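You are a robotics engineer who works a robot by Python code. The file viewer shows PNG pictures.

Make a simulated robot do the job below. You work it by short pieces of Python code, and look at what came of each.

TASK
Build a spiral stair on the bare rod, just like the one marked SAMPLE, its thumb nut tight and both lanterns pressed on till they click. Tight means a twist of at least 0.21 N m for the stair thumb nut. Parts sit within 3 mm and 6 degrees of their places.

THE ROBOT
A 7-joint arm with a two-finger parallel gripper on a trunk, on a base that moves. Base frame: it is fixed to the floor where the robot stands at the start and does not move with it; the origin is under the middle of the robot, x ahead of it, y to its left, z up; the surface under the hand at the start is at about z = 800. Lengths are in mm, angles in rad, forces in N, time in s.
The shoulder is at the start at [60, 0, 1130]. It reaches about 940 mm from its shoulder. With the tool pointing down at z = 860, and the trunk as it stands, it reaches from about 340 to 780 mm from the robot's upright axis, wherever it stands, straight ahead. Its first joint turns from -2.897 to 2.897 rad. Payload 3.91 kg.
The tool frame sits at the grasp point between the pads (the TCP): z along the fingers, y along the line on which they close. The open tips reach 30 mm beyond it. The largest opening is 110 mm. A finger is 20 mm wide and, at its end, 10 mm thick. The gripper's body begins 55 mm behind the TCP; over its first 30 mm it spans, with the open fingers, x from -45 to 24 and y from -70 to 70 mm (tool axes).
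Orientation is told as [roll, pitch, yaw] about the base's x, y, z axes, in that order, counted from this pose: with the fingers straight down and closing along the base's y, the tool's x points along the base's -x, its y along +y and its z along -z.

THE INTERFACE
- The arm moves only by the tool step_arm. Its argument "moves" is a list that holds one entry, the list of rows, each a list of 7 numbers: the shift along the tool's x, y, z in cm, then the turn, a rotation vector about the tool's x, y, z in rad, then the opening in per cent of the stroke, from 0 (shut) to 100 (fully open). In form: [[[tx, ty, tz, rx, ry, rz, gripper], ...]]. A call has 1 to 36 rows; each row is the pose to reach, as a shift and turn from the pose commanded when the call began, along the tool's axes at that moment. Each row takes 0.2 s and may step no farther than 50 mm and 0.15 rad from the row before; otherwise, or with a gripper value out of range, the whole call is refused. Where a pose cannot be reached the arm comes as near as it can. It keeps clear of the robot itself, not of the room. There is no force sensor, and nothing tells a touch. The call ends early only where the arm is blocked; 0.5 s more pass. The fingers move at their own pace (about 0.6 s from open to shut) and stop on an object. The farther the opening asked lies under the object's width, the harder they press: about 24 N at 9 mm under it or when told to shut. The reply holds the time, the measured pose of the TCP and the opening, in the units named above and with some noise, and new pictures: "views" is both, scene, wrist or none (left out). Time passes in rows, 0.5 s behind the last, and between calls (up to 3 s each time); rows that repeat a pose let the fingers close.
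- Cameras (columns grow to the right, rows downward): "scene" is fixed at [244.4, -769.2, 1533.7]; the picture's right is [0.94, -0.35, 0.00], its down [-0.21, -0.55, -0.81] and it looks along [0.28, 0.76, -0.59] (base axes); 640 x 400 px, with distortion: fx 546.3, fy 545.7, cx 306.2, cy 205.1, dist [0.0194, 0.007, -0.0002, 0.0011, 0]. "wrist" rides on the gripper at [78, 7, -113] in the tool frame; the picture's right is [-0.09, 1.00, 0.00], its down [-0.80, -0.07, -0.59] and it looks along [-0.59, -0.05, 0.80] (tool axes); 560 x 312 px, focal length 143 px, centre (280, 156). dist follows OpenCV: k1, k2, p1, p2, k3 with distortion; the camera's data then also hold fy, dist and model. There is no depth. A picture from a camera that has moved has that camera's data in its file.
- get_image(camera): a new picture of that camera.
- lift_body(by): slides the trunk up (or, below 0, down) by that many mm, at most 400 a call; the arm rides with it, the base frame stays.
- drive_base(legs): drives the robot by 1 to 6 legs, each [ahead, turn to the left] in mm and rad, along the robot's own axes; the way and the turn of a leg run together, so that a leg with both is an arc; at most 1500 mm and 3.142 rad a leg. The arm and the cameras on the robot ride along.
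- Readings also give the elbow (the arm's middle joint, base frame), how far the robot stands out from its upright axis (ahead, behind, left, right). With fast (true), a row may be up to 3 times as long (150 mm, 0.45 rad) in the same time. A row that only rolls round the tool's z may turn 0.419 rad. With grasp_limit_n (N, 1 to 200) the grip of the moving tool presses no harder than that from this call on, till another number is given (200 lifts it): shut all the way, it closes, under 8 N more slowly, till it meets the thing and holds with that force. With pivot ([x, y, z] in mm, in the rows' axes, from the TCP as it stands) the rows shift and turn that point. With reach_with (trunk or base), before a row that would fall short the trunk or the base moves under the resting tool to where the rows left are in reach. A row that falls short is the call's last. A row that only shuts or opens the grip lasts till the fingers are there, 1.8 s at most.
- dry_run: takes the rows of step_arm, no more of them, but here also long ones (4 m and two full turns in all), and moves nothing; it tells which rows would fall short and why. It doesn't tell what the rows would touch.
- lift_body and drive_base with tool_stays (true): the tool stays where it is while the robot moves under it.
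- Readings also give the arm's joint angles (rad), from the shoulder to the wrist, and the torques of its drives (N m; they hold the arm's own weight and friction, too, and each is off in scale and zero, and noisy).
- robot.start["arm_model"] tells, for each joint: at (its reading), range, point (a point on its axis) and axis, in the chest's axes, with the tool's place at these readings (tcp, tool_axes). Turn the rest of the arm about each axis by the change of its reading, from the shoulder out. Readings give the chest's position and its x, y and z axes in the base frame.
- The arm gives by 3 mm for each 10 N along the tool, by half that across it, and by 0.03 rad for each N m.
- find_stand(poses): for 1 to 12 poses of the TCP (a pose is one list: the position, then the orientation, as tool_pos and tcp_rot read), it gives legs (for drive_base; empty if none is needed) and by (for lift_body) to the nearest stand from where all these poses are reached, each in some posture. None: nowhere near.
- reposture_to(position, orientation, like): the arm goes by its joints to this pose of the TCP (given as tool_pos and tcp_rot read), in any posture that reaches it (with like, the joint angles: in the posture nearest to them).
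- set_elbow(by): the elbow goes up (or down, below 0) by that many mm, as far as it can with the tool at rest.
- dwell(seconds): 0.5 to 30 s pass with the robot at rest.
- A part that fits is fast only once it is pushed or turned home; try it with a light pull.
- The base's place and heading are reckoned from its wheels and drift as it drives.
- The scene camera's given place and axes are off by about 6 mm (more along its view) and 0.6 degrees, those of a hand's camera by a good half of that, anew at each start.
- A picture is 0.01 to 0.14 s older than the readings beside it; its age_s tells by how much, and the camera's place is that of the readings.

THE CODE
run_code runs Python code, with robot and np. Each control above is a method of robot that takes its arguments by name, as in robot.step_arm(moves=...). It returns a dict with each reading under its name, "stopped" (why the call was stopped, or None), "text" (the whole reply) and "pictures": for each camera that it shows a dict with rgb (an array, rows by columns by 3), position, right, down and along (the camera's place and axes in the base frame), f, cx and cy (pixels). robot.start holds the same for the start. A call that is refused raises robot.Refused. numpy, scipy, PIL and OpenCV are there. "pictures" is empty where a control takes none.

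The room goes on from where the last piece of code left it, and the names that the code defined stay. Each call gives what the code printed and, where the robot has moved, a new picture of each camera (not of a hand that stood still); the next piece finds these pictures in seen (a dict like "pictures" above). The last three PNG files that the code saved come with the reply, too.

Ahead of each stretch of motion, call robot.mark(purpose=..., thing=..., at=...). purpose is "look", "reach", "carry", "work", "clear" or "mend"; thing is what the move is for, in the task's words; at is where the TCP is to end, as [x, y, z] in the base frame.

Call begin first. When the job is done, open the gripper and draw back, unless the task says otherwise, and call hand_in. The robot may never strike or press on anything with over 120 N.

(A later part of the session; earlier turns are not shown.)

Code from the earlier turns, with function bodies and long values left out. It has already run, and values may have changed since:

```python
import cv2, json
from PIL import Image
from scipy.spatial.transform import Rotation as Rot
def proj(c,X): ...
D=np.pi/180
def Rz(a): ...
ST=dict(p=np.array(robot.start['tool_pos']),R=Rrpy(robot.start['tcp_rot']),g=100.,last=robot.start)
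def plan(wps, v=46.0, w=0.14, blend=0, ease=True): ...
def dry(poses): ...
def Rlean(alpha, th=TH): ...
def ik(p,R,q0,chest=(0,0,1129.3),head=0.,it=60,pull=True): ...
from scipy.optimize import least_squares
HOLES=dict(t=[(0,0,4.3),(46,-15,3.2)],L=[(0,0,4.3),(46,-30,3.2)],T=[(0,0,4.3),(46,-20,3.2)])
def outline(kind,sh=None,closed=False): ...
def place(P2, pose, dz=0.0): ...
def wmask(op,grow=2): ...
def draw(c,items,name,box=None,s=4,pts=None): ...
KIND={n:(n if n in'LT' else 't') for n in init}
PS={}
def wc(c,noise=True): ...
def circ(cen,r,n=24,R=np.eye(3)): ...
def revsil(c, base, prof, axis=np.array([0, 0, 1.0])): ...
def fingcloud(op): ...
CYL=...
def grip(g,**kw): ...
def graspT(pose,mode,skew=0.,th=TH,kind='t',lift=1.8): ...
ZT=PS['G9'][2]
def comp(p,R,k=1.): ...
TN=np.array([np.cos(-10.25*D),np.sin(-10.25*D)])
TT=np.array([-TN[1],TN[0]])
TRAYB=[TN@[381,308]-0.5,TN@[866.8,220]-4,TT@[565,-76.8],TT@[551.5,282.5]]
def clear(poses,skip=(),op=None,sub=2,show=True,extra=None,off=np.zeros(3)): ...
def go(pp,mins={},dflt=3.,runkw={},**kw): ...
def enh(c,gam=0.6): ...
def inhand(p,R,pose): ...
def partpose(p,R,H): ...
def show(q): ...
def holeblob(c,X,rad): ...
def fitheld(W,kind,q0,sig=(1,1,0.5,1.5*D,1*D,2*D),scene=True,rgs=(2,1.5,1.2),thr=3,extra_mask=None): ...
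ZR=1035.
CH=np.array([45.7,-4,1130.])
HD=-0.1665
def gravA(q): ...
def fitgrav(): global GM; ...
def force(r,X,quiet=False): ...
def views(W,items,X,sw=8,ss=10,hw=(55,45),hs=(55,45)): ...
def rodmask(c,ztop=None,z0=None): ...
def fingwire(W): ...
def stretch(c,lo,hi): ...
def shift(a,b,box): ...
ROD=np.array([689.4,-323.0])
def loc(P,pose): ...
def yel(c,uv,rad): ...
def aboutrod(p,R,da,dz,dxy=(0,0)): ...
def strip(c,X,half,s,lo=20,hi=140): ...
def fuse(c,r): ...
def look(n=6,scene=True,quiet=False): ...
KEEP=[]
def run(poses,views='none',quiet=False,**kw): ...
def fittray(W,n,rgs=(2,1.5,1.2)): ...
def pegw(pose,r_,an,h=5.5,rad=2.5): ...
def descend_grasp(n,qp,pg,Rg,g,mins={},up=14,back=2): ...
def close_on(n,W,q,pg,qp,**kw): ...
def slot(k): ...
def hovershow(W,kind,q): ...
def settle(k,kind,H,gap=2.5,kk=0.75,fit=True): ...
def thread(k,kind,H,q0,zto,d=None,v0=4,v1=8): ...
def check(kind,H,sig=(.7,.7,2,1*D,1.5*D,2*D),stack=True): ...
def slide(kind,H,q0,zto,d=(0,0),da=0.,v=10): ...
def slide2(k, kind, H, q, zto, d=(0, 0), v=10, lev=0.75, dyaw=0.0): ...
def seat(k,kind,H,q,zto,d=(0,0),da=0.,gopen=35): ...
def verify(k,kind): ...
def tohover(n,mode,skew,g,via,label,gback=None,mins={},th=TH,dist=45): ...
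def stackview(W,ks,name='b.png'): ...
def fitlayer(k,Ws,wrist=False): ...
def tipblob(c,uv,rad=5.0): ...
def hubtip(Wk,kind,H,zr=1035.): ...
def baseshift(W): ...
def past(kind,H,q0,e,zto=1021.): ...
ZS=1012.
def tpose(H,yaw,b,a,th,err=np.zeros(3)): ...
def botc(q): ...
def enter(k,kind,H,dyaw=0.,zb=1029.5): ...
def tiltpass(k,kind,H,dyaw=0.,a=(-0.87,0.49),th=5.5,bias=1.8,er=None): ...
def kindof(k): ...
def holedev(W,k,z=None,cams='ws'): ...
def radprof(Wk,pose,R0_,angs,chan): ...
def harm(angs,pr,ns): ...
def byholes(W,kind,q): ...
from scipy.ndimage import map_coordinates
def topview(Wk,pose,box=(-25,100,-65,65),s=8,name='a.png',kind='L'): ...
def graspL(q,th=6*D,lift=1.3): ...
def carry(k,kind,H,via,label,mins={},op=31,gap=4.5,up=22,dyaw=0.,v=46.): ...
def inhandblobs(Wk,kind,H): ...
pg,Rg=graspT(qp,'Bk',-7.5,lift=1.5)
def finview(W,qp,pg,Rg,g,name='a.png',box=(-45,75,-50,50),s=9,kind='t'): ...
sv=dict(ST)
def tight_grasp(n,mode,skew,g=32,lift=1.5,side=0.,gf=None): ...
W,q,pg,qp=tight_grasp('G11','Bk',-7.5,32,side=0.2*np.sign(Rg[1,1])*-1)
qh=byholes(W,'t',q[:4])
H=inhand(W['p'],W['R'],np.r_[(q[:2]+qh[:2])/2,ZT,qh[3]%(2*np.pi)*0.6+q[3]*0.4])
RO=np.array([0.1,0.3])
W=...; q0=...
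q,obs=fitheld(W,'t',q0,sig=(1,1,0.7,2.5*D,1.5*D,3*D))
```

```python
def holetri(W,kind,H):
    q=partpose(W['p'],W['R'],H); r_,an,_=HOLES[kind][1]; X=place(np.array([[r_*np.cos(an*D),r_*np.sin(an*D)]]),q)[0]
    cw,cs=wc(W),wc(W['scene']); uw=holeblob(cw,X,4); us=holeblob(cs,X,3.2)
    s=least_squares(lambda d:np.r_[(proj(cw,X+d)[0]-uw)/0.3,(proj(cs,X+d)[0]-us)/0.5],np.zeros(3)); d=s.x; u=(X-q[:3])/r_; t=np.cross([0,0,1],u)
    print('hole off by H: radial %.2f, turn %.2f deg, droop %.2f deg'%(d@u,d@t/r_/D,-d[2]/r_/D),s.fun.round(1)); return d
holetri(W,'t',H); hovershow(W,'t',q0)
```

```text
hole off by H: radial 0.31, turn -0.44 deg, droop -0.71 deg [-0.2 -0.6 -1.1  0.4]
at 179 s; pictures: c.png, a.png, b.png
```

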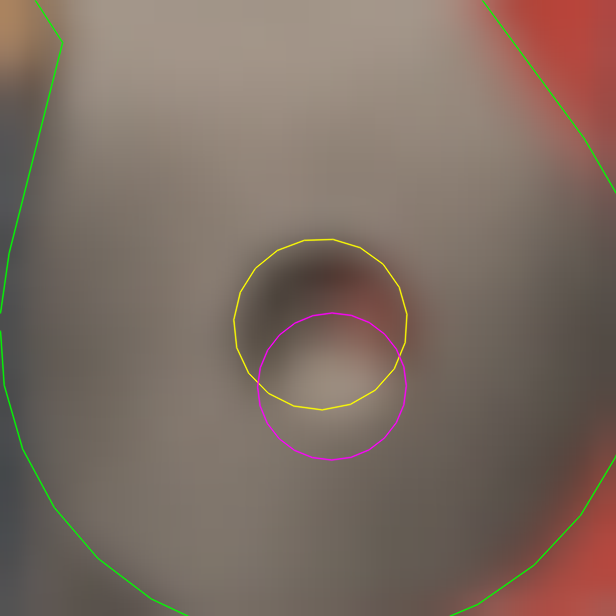

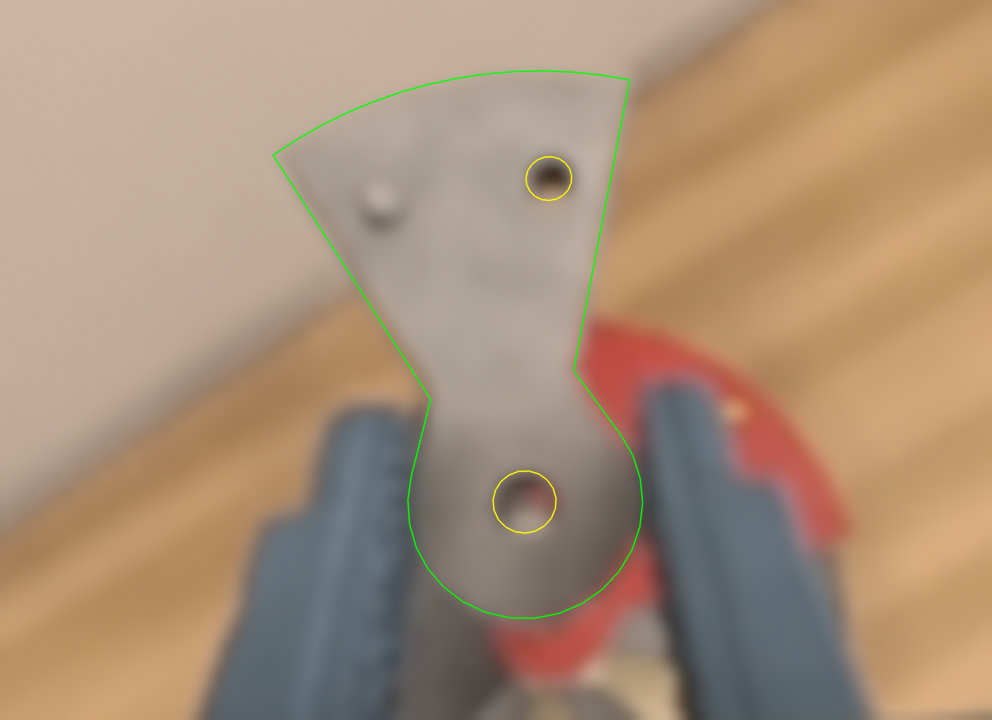

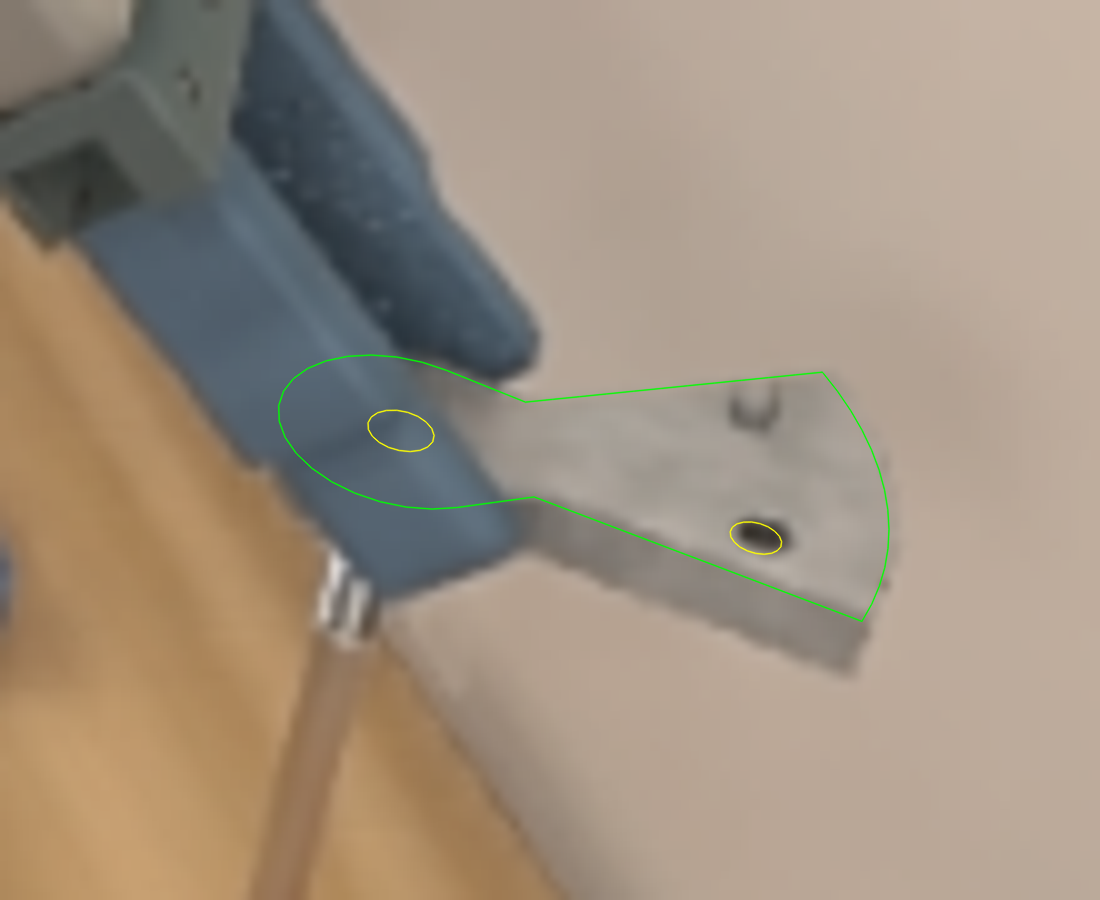

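```python
def enter(k,kind,H,dyaw=0.,zb=1029.5):
    yw=slot(k)[3]+dyaw; er=ST['err']*0.7+0.3*np.array([0.1,0.6,0.6]); a=np.array([1.,0]); Rc=Rot.from_rotvec(-0.7*ST['rerr']).as_matrix()
    zn=botc(partpose(KEEP[-1]['p'],KEEP[-1]['R'],H))[2]; w=[]
    for z,v in((min(ZR+1.5,zn-0.7),2.5),(zb,4)):
        p,R=tpose(H,yw,np.r_[ROD+RO,z],a,0,er); w.append((p,Rc@R,0,v))
    r=go(plan(w,blend=0.7,w=0.05),op=ST['last']['opening'],off=ST['err']); return chk(kind,H)
def chk(kind,H):
    W=look(); q0=partpose(W['p'],W['R'],H); print('by H',show(q0),'bottom',(botc(q0)-np.r_[ROD,ZS]).round(2)); F=force(ST['last'],q0[:3]); d=holetri(W,kind,H); return W,q0,d,F
def tiltpass(k,kind,H,dyaw=0.,a=(-0.87,0.49),th=5.5,bias=1.8,er=None):
    yw=slot(k)[3]+dyaw; a=np.array(a); er=ST['err']*[0.7,0.7,0.5]+[0.05,0.2,0.25] if er is None else er; C=ROD+RO
    w=[(*tpose(H,yw,np.r_[C+bias*a,ZS+4.5],a,th*D,er),0,5),(*tpose(H,yw,np.r_[C+bias*a,ZS-3.2],a,th*D,er),0,3),
       (*tpose(H,yw,np.r_[C+0.3*a,ZS-3.7],a,2.5*D,er),0,1.5),(*tpose(H,yw,np.r_[C,ZS-4.6],a,0,er),0,1.5)]
    pp=plan(w,blend=0.6,w=0.05); r=go(pp,op=ST['last']['opening'],off=ST['err'],mins={'t15':1,'t14':1}); return chk(kind,H)
W,q0,d,F=enter(7,'t',H,0.3*D); hovershow(W,'t',q0)
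if q0[2]<1042.8 and F[2]<2.5 and abs(d[2])<1.5:
    W,q0,d,F=tiltpass(7,'t',H,0.3*D,a=(0.87,-0.49),bias=1.8); hovershow(W,'t',q0)
```

```text
clear {'rod': 11.2}
t 180.2 open 30.7 q [ 0.15  0.58 -0.14  1.77 -0.91  0.16 -1.98] chest z 1129.4
at [ 679.47 -314.12 1059.76] err [-0.26  0.83 -0.51] [ 0.37  0.16 -0.12]
by H [ 689.01 -322.26 1041.29  325.92    0.1     0.2 ] bottom [-0.41  0.78 17.29]
F on hand [ 0.6 -0.3 -0.7] dtau [ 0.12 -0.31  0.14 -0.28  0.05  0.11 -0.04]
hole off by H: radial 0.45, turn -0.45 deg, droop -0.13 deg [-0.1 -0.4 -0.8  0.3]
clear {'rod': 10.4}
t 182.9 open 30.7 q [ 0.08  0.62 -0.24  1.78 -0.94  0.09 -1.91] chest z 1129.5
at [ 679.75 -315.47 1038.65] err [-0.3  -0.17  0.81] [ 0.23 -0.08  0.32]
by H [ 689.4  -323.52 1020.2   326.32    0.23    0.06] bottom [ 0.02 -0.48 -3.8 ]
F on hand [-0.7  0.1  0.3] dtau [-0.56  0.29 -0.25 -0.16 -0.02 -0.08  0.08]
hole off by H: radial 0.20, turn -0.51 deg, droop -0.55 deg [-0.1 -0.2 -0.5  0.2]
at 183 s; pictures: scene, wrist, c.png, a.png, b.png
```

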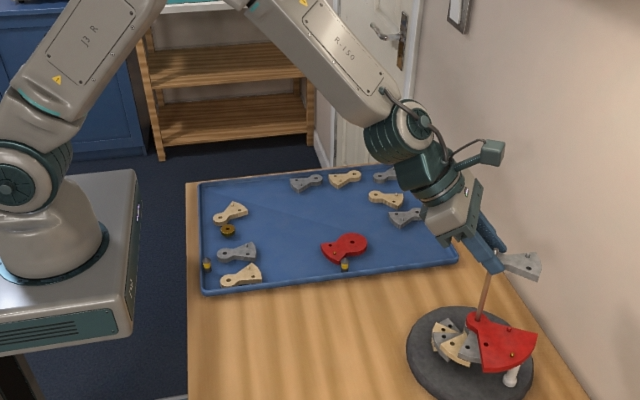

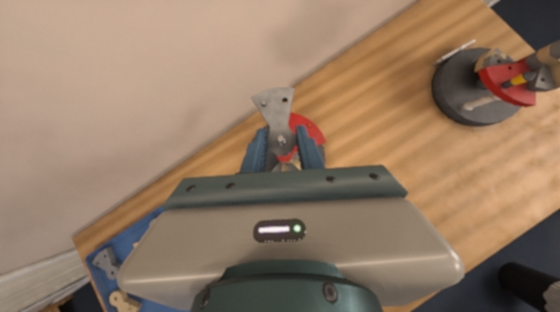

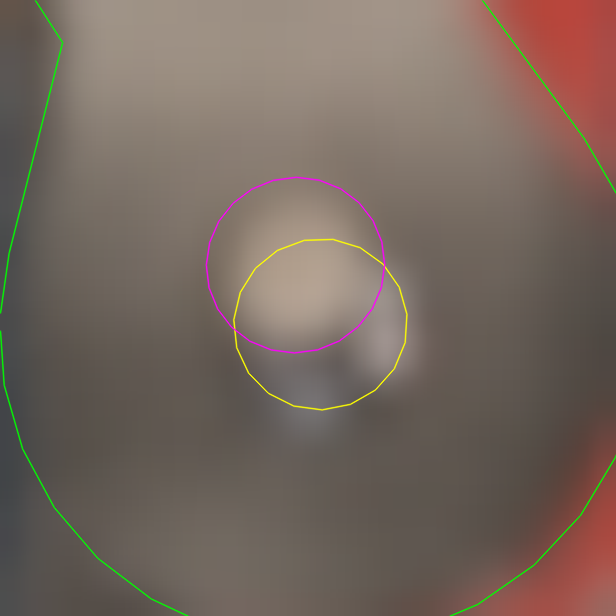

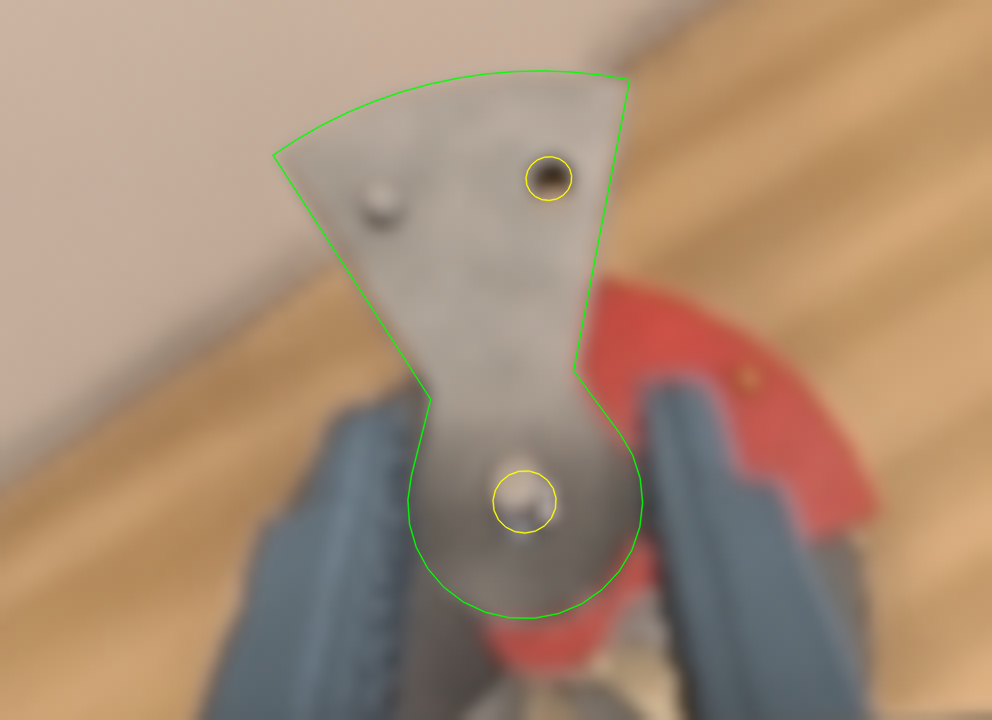

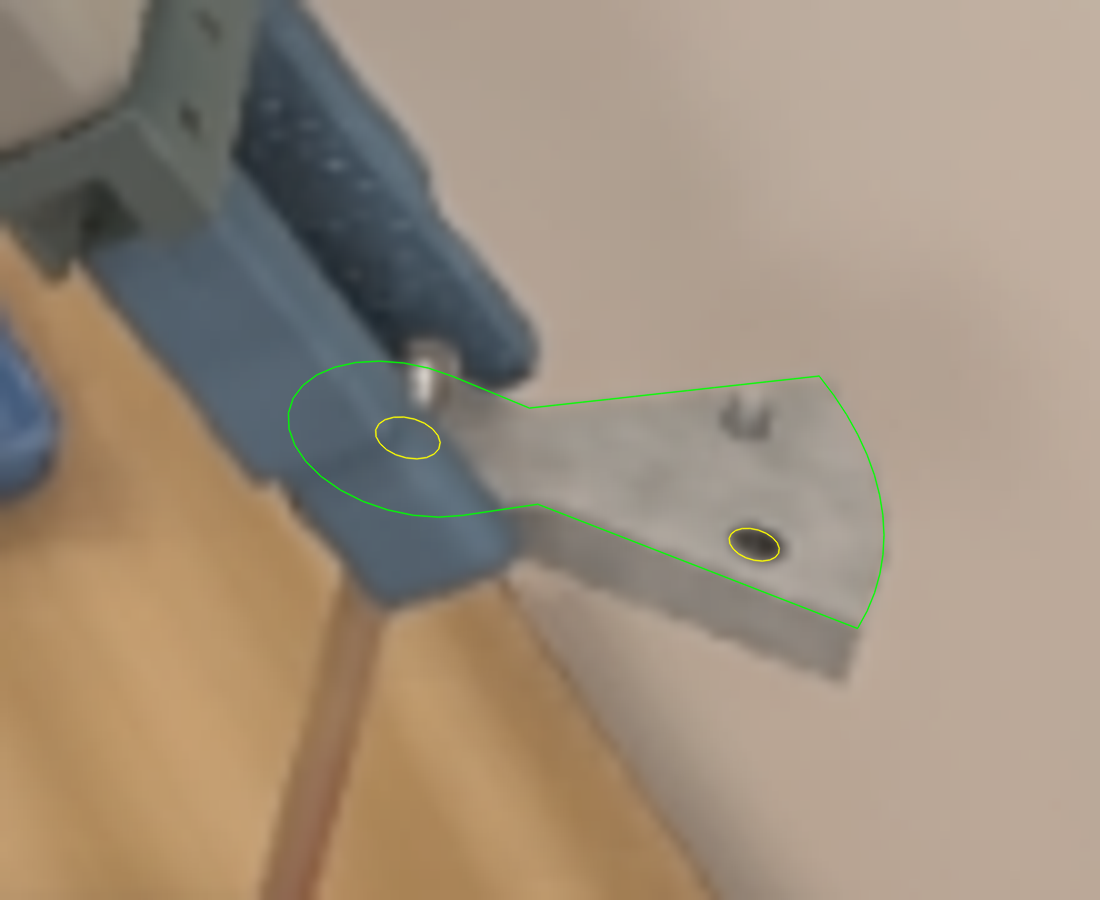

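```python
def slide(k,kind,H,q0,da=0.,v=14,gap=8.5,d=(0,0)):
    p,R=aboutrod(ST['p'],ST['R'],da,slot(k)[2]+gap-q0[2],d)
    r=go(plan([(p,R,0,v)],blend=1.2),dict(disc=0.3,**{n:0.3 for n in PS if n[0]=='t' or n=='sL'}),op=ST['last']['opening'],off=ST['err'])
    W,q0,d,F=chk(kind,H); holedev(W,k,q0[2]); views(W,[(kind,q0),(kindof(k-1),slot(k-1))],place(np.array([[20.,0]]),q0)[0],hw=(62,45)); return W,q0
def pegpos(W,k,ang_,zb=2.5):
    cs=wc(W['scene']); X=place(np.array([[46*np.cos(ang_*D),46*np.sin(ang_*D)]]),slot(k))[0]; u=proj(cs,X)[0].astype(int)
    draw(enh(cs,0.8),[circ(X,2.5),circ(X+[0,0,4],2.2)],'c.png',(u[0]-10,u[1]-11,u[0]+10,u[1]+9),30)
pegpos(W,6,30)
W,q0=slide(7,'t',H,q0,da=0.2*D)
```

```text
clear {'sL': 9.9, 'rod': 10.7}
t 185.2 open 30.7 q [-0.21  0.94 -0.63  1.78 -0.76 -0.23 -1.82] chest z 1129.5
at [ 681.19 -314.09  929.19] err [ 1.17  1.24 -0.24] [-0.09  0.1   0.08]
by H [ 690.78 -322.26  910.76  326.28   -0.13    0.04] bottom [   1.36    0.73 -113.24]
F on hand [-0.3 -0.3 -0.2] dtau [-0.49  0.16 -0.07 -0.1   0.09 -0.12 -0.03]
hole off by H: radial 0.13, turn -0.83 deg, droop 0.39 deg [-0.1 -0.2 -0.4  0.1]
hole 7 dev,r (wrist; scene) [ 1.52 46.31  1.56 46.68]
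at 185 s; pictures: scene, wrist, c.png, a.png, b.png
```

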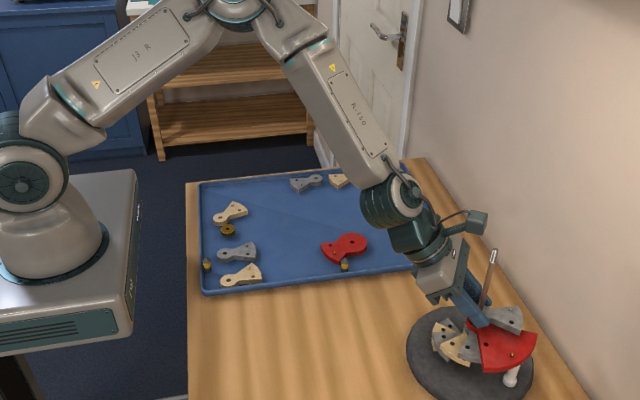

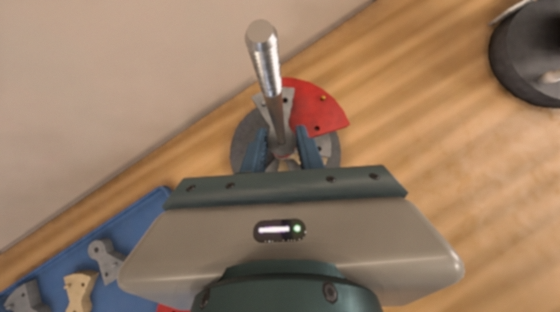

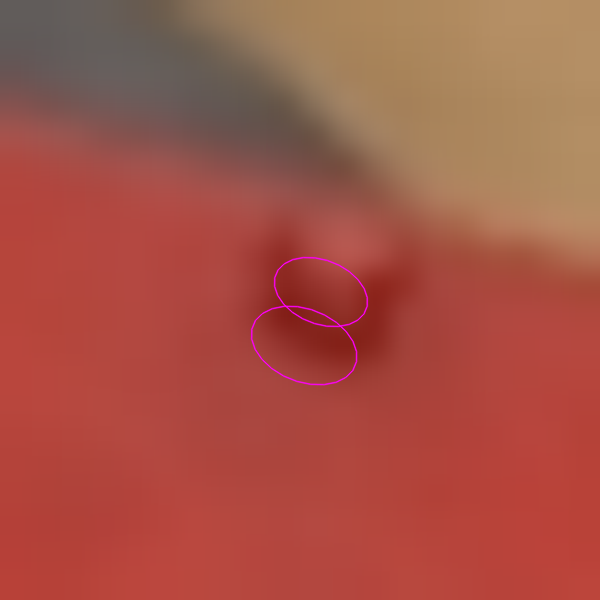

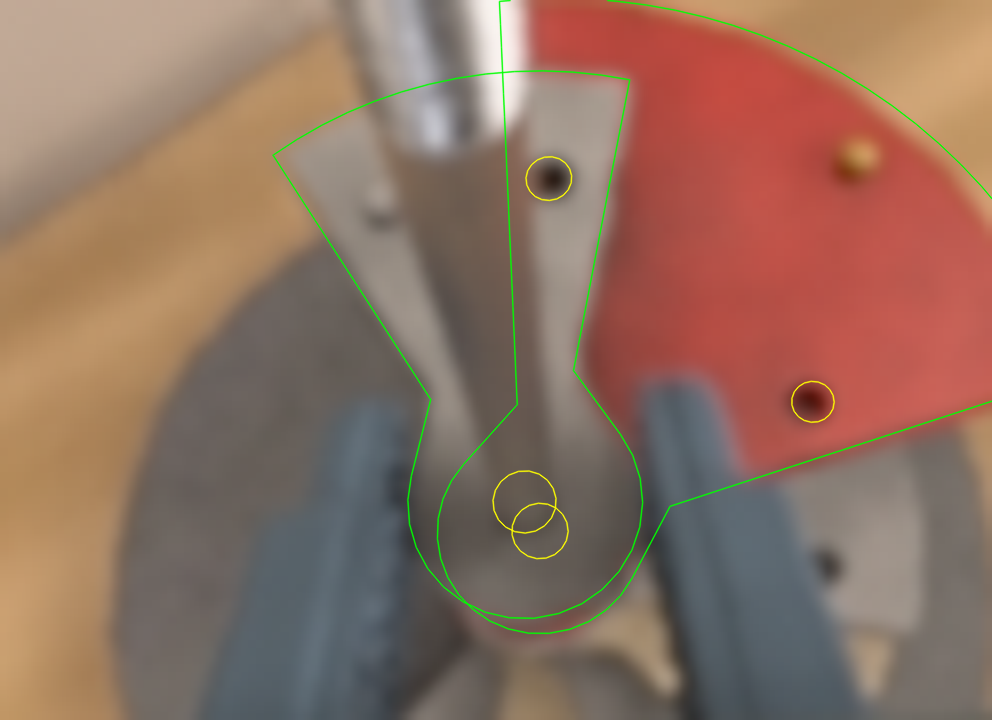

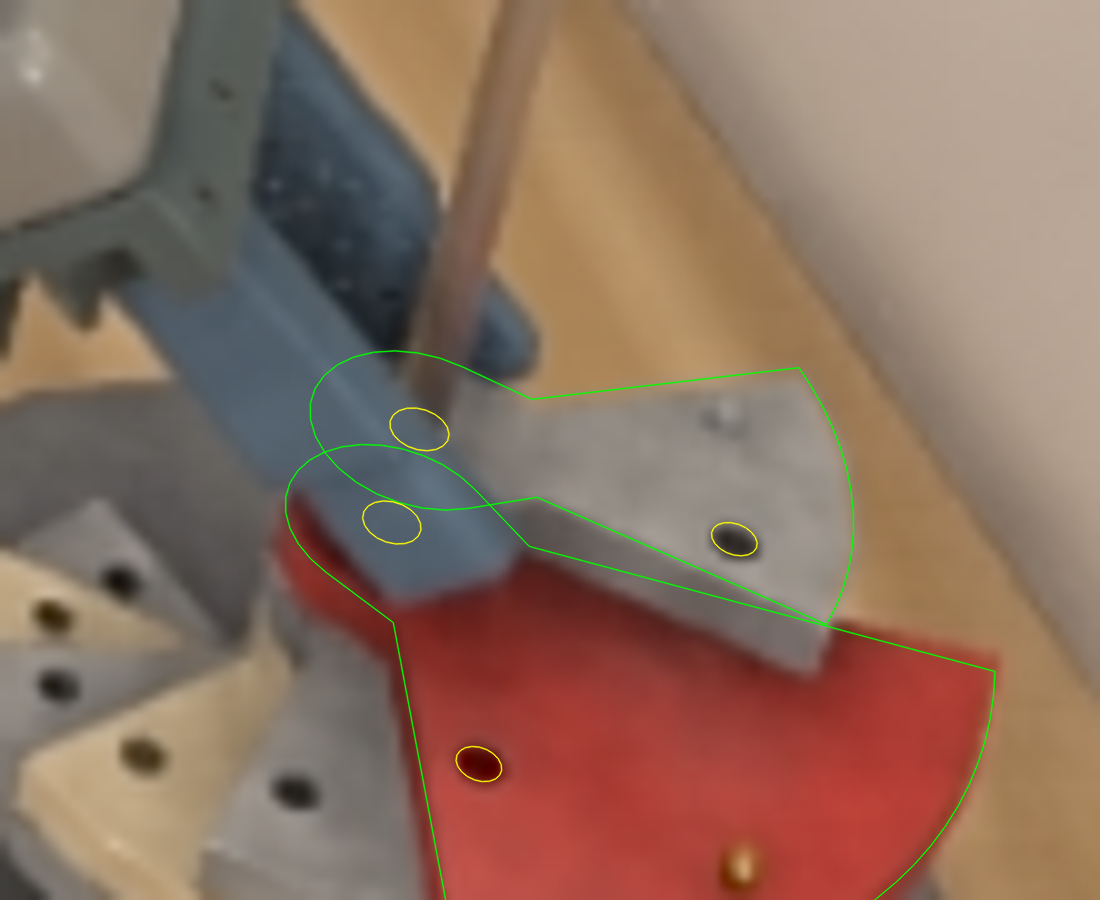

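```python
def seat(k,kind,H,q,zto,d=(0,0),da=0.,gopen=35,rel=True):
    a=aboutrod(ST['p'],ST['R'],da,zto-q[2],d); m=aboutrod(ST['p'],ST['R'],da,0.25*(zto-q[2]),d)
    r=run(plan([(*m,0,2.5),(*a,0,3)],blend=0.5)); W,q0,dd,F=chk(kind,H)
    hz=q0[2]+dd[2]-slot(k)[2]; print('hole dz',round(hz,2))
    if hz>3: print('NOT SEATED, still held'); views(W,[(kind,slot(k))],place(np.array([[20.,0]]),slot(k))[0],hw=(62,45),hs=(45,35),ss=13); return W,q0
    r=grip(gopen); W=look(8); s=slot(k); holetri(W,kind,inhand(W['p'],W['R'],s)); holedev(W,k)
    views(W,[(kind,s)],place(np.array([[20.,0]]),s)[0],hw=(62,45),hs=(45,35),ss=13); return W,None
W,q=seat(7,'t',H,q0,slot(7)[2]-0.2,da=-0.3*D)
```

```text
t 186.2 open 30.7 q [-0.22  0.96 -0.65  1.78 -0.74 -0.25 -1.82] chest z 1129.5
at [ 681.24 -314.27  922.96] err [1.17 1.01 1.2 ] [-0.14 -0.07  0.36]
by H [ 690.88 -322.46  904.57  326.26   -0.08   -0.14] bottom [   1.5     0.51 -119.43]
F on hand [ 1.  -0.8  0.6] dtau [-0.36  0.83  0.3   0.71  0.03  0.11 -0.03]
hole off by H: radial 0.09, turn -0.77 deg, droop 0.41 deg [ 0.   0.1  0.2 -0.1]
hole dz 0.94
t 186.9 open 38.4 q [-0.22  0.96 -0.65  1.78 -0.74 -0.25 -1.82] chest z 1129.5
at [ 679.39 -313.47  921.41] err [-0.67  1.82 -0.35] [-0.16 -0.08 -0.05]
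hole off by H: radial -0.00, turn 0.39 deg, droop -1.00 deg [-0.2 -0.4 -0.8  0.3]
hole 7 dev,r (wrist; scene) [ 0.44 46.27  2.12 46.49]
at 187 s; pictures: scene, wrist, a.png, b.png
```

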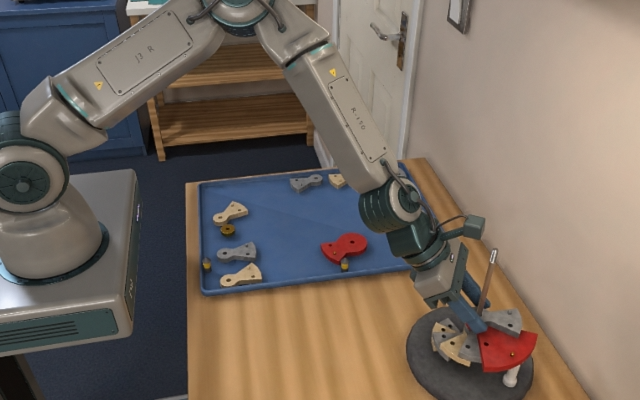

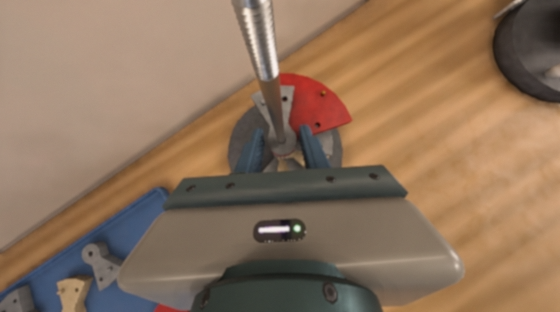

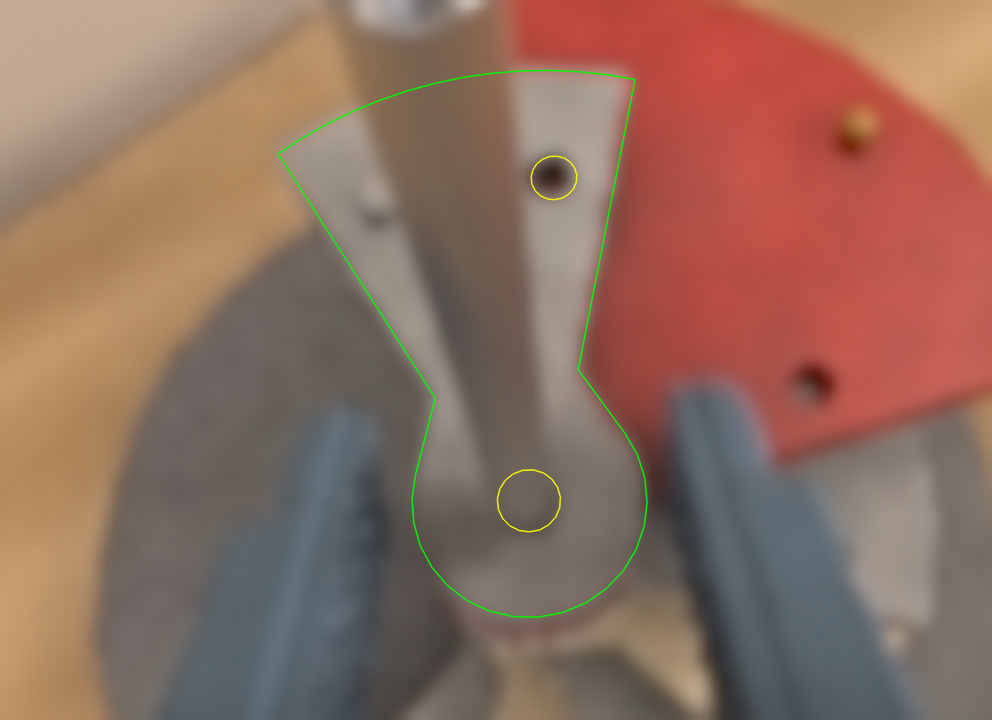

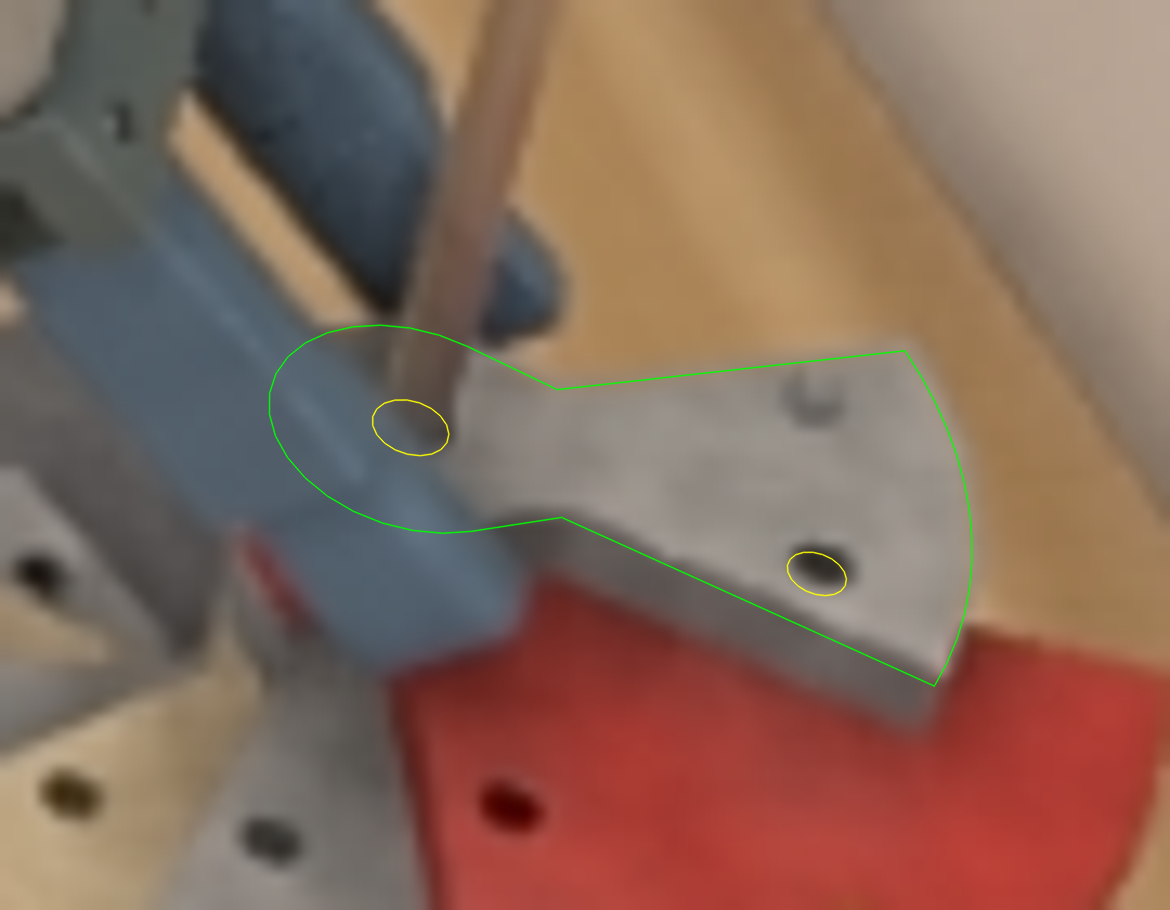

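```python
PS['t7']=slot(7); KIND['t7']='t'
def crops(X,sel=None,maxd=330,n=12,hw=26,s=5,items=None,name='a.png',extra=[]):
    L=[]
    for i,k in enumerate(KEEP):
        if sel is not None and i not in sel: continue
        c=wc(k); d=np.array(X)-c['position']
        if d@c['along']<30: continue
        u=proj(c,X)[0]
        if not(hw<u[0]<560-hw and hw<u[1]<312-hw) or wmask(k['op'])[int(u[1]),int(u[0])] or np.linalg.norm(d)>maxd: continue
        if sel is None and any(np.linalg.norm(c['position']-x[1]['position'])<25 for x in L): continue
        L.append((i,c,u,np.linalg.norm(d)))
    L=sorted(L,key=lambda x:x[3])[:n]+[(-1,c,proj(c,X)[0],0) for c in extra]; tiles=[]
    for i,c,u,d in L:
        u=u.astype(int); draw(enh(c,0.7),items or [],'tmp.png',(u[0]-hw,u[1]-hw,u[0]+hw,u[1]+hw),s); t=np.array(Image.open('tmp.png')); cv2.putText(t,'%d %d,%d'%(i,u[0]-hw,u[1]-hw),(2,14),0,0.5,(255,255,255),1); tiles.append(t)
    while len(tiles)%4: tiles.append(tiles[0]*0)
    Image.fromarray(np.vstack([np.hstack(tiles[j:j+4]) for j in range(0,len(tiles),4)])).save(name); print([(x[0],round(x[3])) for x in L])
def lanw(x,y,z0=803.6): return [circ(np.r_[x,y,z0],7),circ(np.r_[x,y,z0+30],8.5),np.array([[x,y,z0],[x,y,z0+42]])]
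crops([337,19,824],items=lanw(337,19),name='a.png',hw=24,s=6,n=7,extra=[wc(W['scene'])]); crops([582,-70,824],items=lanw(582,-70),name='b.png',hw=24,s=6,n=7,extra=[wc(W['scene'])])
crops([401,122,812],items=[circ(np.r_[401,122,820],15)],name='c.png',hw=24,s=6,n=7,extra=[wc(W['scene'])])
```

```text
[(56, 199), (55, 232), (60, 234), (59, 263), (27, 293), (72, 329), (-1, 0)]
[(60, 182), (59, 217), (45, 226), (56, 233), (1, 234), (28, 251), (0, 256), (-1, 0)]
[(28, 203), (60, 208), (27, 237), (59, 242), (71, 245), (70, 265), (41, 269), (-1, 0)]
at 187 s; pictures: b.png, tmp.png, c.png
```

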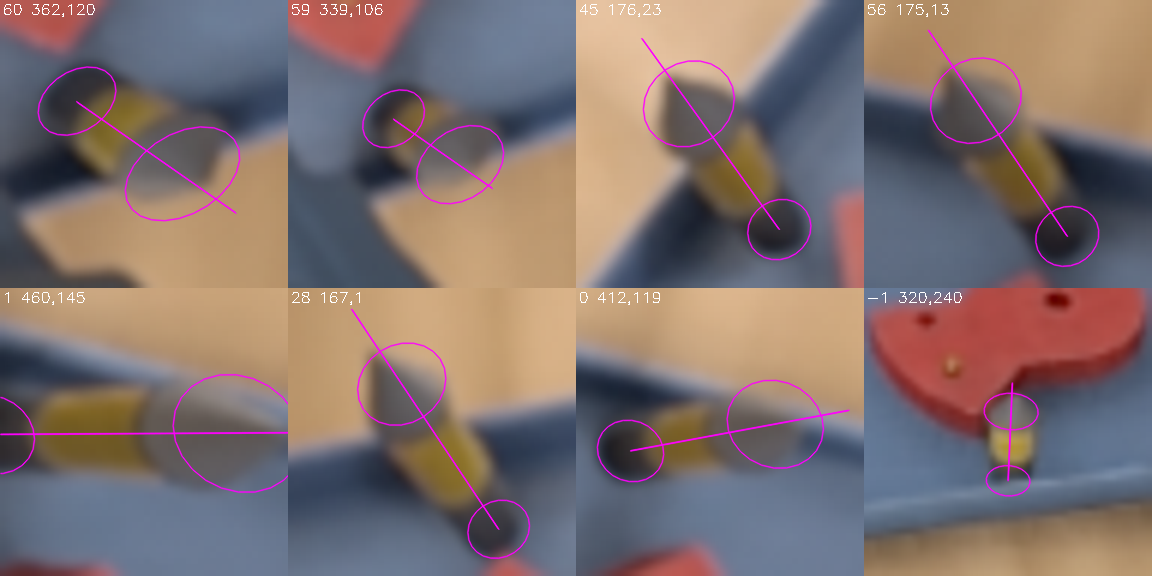

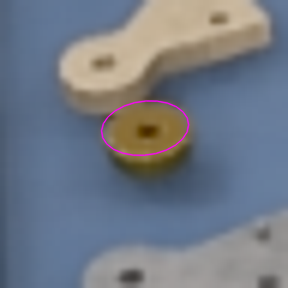

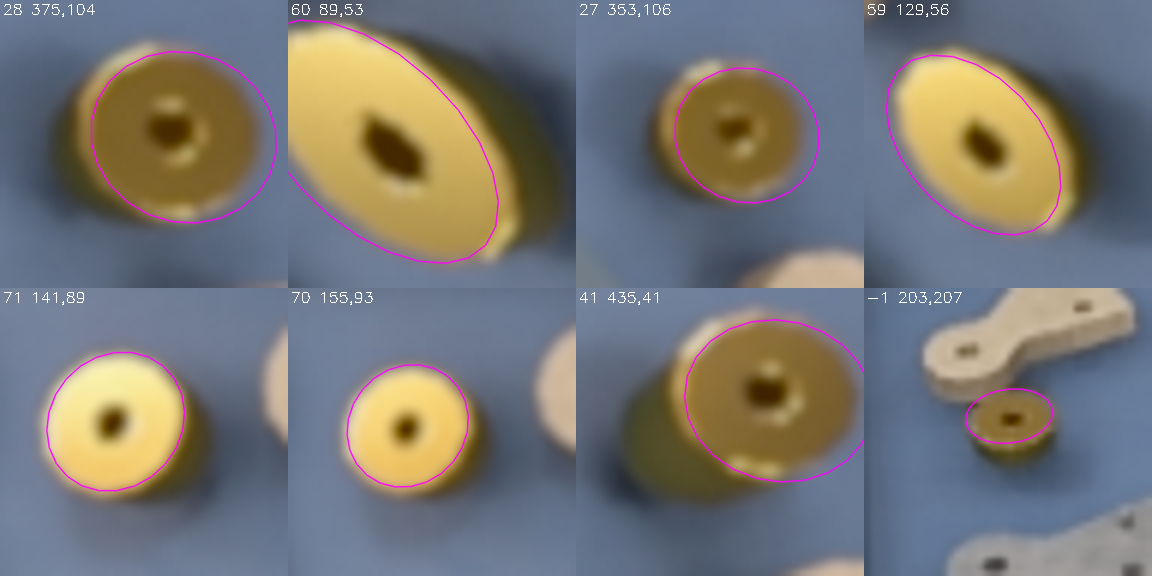

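```python
import os
def crops(X,sel=None,maxd=330,n=12,hw=26,s=5,items=None,name='a.png',extra=[]):
    L=[]
    for i,k in enumerate(KEEP):
        if sel is not None and i not in sel: continue
        c=wc(k); d=np.array(X)-c['position']
        if d@c['along']<30: continue
        u=proj(c,X)[0]
        if not(hw<u[0]<560-hw and hw<u[1]<312-hw) or wmask(k['op'])[int(u[1]),int(u[0])] or np.linalg.norm(d)>maxd: continue
        if sel is None and any(np.linalg.norm(c['position']-x[1]['position'])<25 for x in L): continue
        L.append((i,c,u,np.linalg.norm(d)))
    L=sorted(L,key=lambda x:x[3])[:n]+[(-1,c,proj(c,X)[0],0) for c in extra]; tiles=[]
    for i,c,u,d in L:
        u=u.astype(int); draw(enh(c,0.7),(items(c) if callable(items) else items) or [],name,(u[0]-hw,u[1]-hw,u[0]+hw,u[1]+hw),s); t=np.array(Image.open(name)); cv2.putText(t,'%d %d,%d'%(i,u[0]-hw,u[1]-hw),(2,14),0,0.5,(255,255,255),1); tiles.append(t)
    while len(tiles)%4: tiles.append(tiles[0]*0)
    Image.fromarray(np.vstack([np.hstack(tiles[j:j+4]) for j in range(0,len(tiles),4)])).save(name); print([(x[0],round(x[3])) for x in L])
LP=[(0,6.5),(9,6.5),(9,7.5),(24,7.5),(24,8.7),(26,8.7),(35,0.3)]
def lanit(b,axis=np.array([0,0,1.]),prof=None):
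    def f(c):
        pr=prof or LP; S=revsil(c,np.array(b,float),pr,axis); out=[np.vstack([S[0::2],S[1::2][::-1]])]
        for h,r in(pr[0],pr[2],pr[4]): out.append(circ(np.array(b)+h*axis,r))
        return out
    return f
cs=wc(W['scene'])
crops([337,19,821],items=lanit([337,19,803.6]),name='a.png',hw=24,s=6,n=7,extra=[cs]); crops([582,-70,821],items=lanit([581.5,-69.5,803.6]),name='b.png',hw=28,s=6,n=7,extra=[cs])
cams=[wc(KEEP[i]) for i in (28,27,71,70,41)]
def triblob(cams,X,rad=4):
    X=np.array(X,float)
    for it in range(2):
        uv=[holeblob(c,X,rad) for c in cams]; s=least_squares(lambda x:np.concatenate([proj(c,x)[0]-u for c,u in zip(cams,uv)]),X); X=s.x
    print(X.round(2),s.fun.round(1)); return X
NUT=triblob(cams+[cs],[402.5,122,818])
```

```text
[(56, 202), (55, 234), (60, 236), (59, 265), (27, 295), (73, 330), (-1, 0)]
[(60, 185), (59, 219), (45, 228), (56, 235), (1, 235), (28, 253), (0, 258), (-1, 0)]
[401.45 120.32 819.09] [ 0.  -0.2  0.9 -0.  -0.1  0.5 -0.4  0.2 -0.2  0.5  0.   0.1]
at 187 s; pictures: a.png, b.png
```

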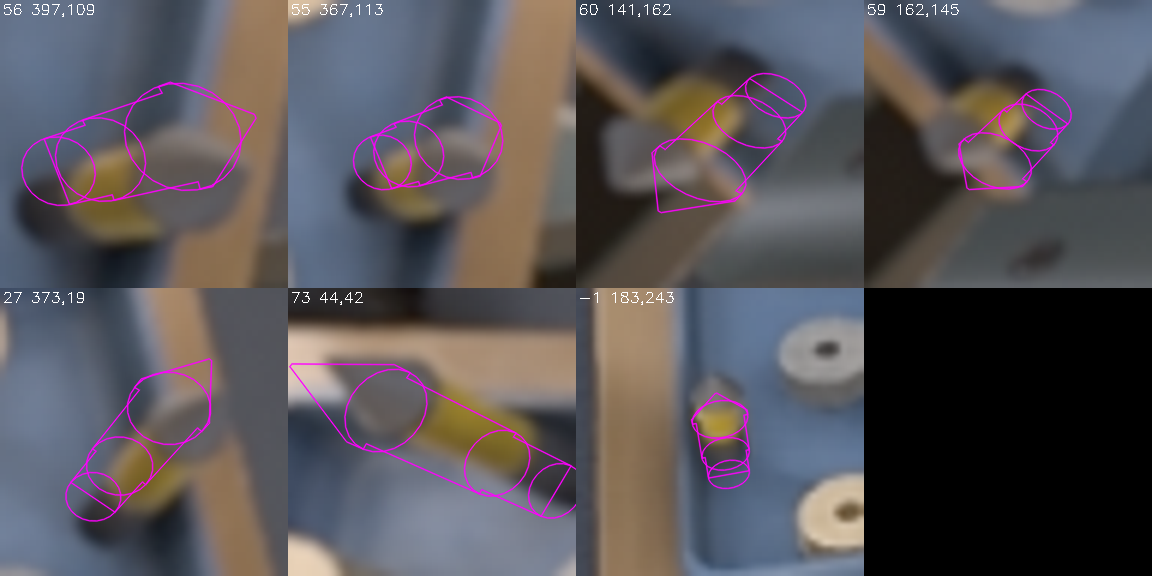

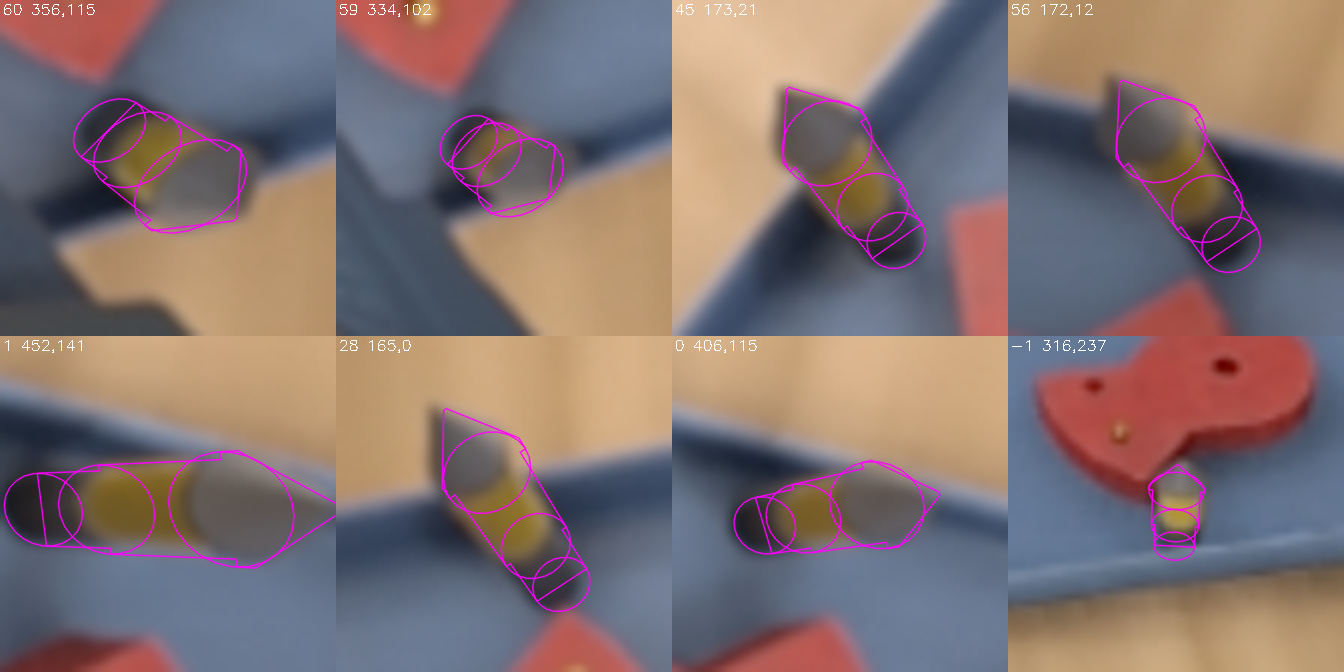

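```python
def yellow(c,X,rad):
    im=c['rgb']; uv=proj(c,X)[0]; V,U=np.mgrid[:im.shape[0],:im.shape[1]]+.5; f=(im[...,0]+im[...,1])/2-1.9*im[...,2]
    for k in range(4):
        d=np.hypot(U-uv[0],V-uv[1]); m=d<rad; w=np.clip(f-0.35*f[m].max(),0,0.3*f[m].max())*m; uv=np.array([(w*U).sum(),(w*V).sum()])/w.sum()
    return uv
def trilan(cams,X):
    X=np.array(X,float)
    for it in range(2):
        uv=[yellow(c,X,np.linalg.norm(proj(c,X+14*c['right'])-proj(c,X))) for c in cams]; s=least_squares(lambda x:np.concatenate([proj(c,x)[0]-u for c,u in zip(cams,uv)]),X); X=s.x
    print(X.round(2),s.fun.round(1)); return X
L1=trilan([wc(KEEP[i]) for i in (56,55,60,59,27,73,70)]+[cs],[338,26,820]); L2=trilan([wc(KEEP[i]) for i in (60,59,45,56,1,28,0)]+[cs],[582,-70,820])
CYL['lan1']=(L1[0],L1[1],9,840); CYL['lan2']=(L2[0],L2[1],9,840); CYL['nut']=(NUT[0],NUT[1],15.5,820)
sv=dict(ST)
for n,mode in(('B14','LW2'),('G13','LW2'),('B12','LW2'),('B2','LW2')):
    pg,Rg=graspT(PS[n],mode,0); ST.update(p=pg+[0,0,34]-8*Rg[:,2],R=Rg,g=79); print(n,end=' '); clear([(pg+[0,0,14],Rg,79),(pg,Rg,79)],sub=3)
    print('  ',ik(pg,Rg,[-1.3,1.1,-0.7,2.1,0,0.4,-1.1],CH,HD)[0].round(2))
ST.update(sv)
for n,mode in(('B14','LW2'),('G13','LW2')):
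    pg,Rg=graspT(PS[n],mode,0); print(n,dry(plan([(ST['p']-45*ST['R'][:,2],ST['R'],40),([520,-150,950],Rlean(110),79),(pg+[0,0,34],Rg,79),(pg,Rg,79)])))
```

```text
[339.83  27.31 819.56] [ 1.8  0.2  2.6 -0.1  0.3 -0.2 -0.5  0.5 -0.5 -0.   1.3  3.  -0.9  1.5  1.  -1. ]
[582.62 -69.75 817.55] [ 1.5  0.9  1.3  2.6  0.   0.7  0.2  1.2 -0.4  1.   1.   1.1  1.3 -0.1 -0.3  0.1]
B14 clear {'rim': 0.1, 'floor': 1.8, 'B14': 4.6, 'lan1': 9.1, 'G13': 18.1}
   [-1.12  0.99 -0.48  2.4  -0.89  0.31 -0.16]
G13 clear {'floor': 1.8, 'G13': 4.6, 'lan1': 7.9, 'rim': 12.7}
   [-0.77  0.91 -0.03  2.16 -0.74  0.76 -0.1 ]
B12 clear {'floor': 1.8, 'B12': 4.6, 'rim': 10.6, 'nut': 15.0}
   [-1.12  0.92 -0.03  2.09 -0.97  0.78 -0.18]
B2 clear {'wall': -6.2, 'floor': 1.8, 'B2': 4.6, 'G3': 14.5}
   [-0.51  1.6  -0.25  0.33 -0.11  1.84 -0.58]
B14 every row is in reach
G13 every row is in reach
at 187 s; pictures: scene, wrist
```

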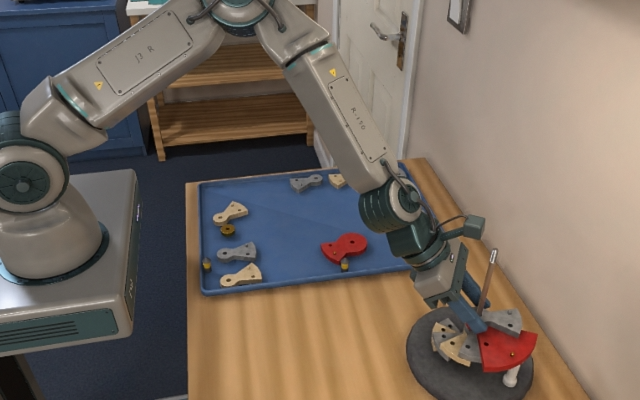

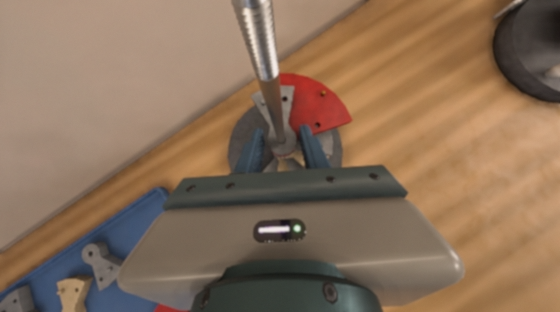

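```python
Wk=KEEP[56]; qb=fittray(Wk,'B14'); qb=byholes(Wk,'t',qb); print(TRAYB,TN,TT)
pg,Rg=graspT(qb,'LW2',0); finview(Wk,qb,pg,Rg,76,box=(-55,90,-55,55),s=8)
sv=dict(ST); PSb=PS['B14']; PS['B14']=qb
for g in (79,76,74):
  for sh in (0,1,2):
    ST.update(p=pg+[0,0,30],R=Rg,g=g); print(g,sh,end=' '); clear([(pg+[sh*np.cos(qb[3]),sh*np.sin(qb[3]),0],Rg,g)],sub=3)
ST.update(sv)
F=fingcloud(86)@Rg.T+pg; F=F[F[:,2]<816]; print((F[:,:2]@TN).min(),(F[:,:2]@TT).min())
```

```text
B14 [367.11 -25.13 815.59   6.09] moved [ 0.28 -1.55  0.    0.36] 0.2 56
by holes [367.14 -25.03 815.59] 5.99 r 46.13
[np.float64(319.61289379729357), np.float64(809.8188967155596), np.float64(24.963777613485448), np.float64(376.1273624139009)] [ 0.9840407  -0.17794355] [0.17794355 0.9840407 ]
79 0 clear {'rim': -1.1, 'floor': 1.8, 'B14': 4.6, 'lan1': 10.0, 'G13': 19.0}
79 1 clear {'rim': -1.1, 'floor': 1.8, 'B14': 3.6, 'lan1': 10.1, 'G13': 19.0}
79 2 clear {'rim': -0.8, 'floor': 1.8, 'B14': 2.6, 'lan1': 10.1, 'G13': 19.1}
76 0 clear {'rim': -0.9, 'floor': 1.8, 'B14': 2.9, 'lan1': 10.2, 'G13': 19.0}
76 1 clear {'rim': -0.6, 'floor': 1.8, 'B14': 1.9, 'lan1': 10.1, 'G13': 19.0}
76 2 clear {'rim': -0.3, 'B14': 0.9, 'floor': 1.8, 'lan1': 10.0, 'G13': 19.0}
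74 0 clear {'rim': -0.6, 'floor': 1.8, 'B14': 1.8, 'lan1': 10.1, 'G13': 19.2}
74 1 clear {'rim': -0.3, 'B14': 0.8, 'floor': 1.8, 'lan1': 10.0, 'G13': 19.0}
74 2 clear {'B14': -0.2, 'rim': -0.0, 'floor': 1.8, 'lan1': 10.0, 'G13': 19.0}
334.8219043119515 23.752876026638702
at 187 s; pictures: a.png
```

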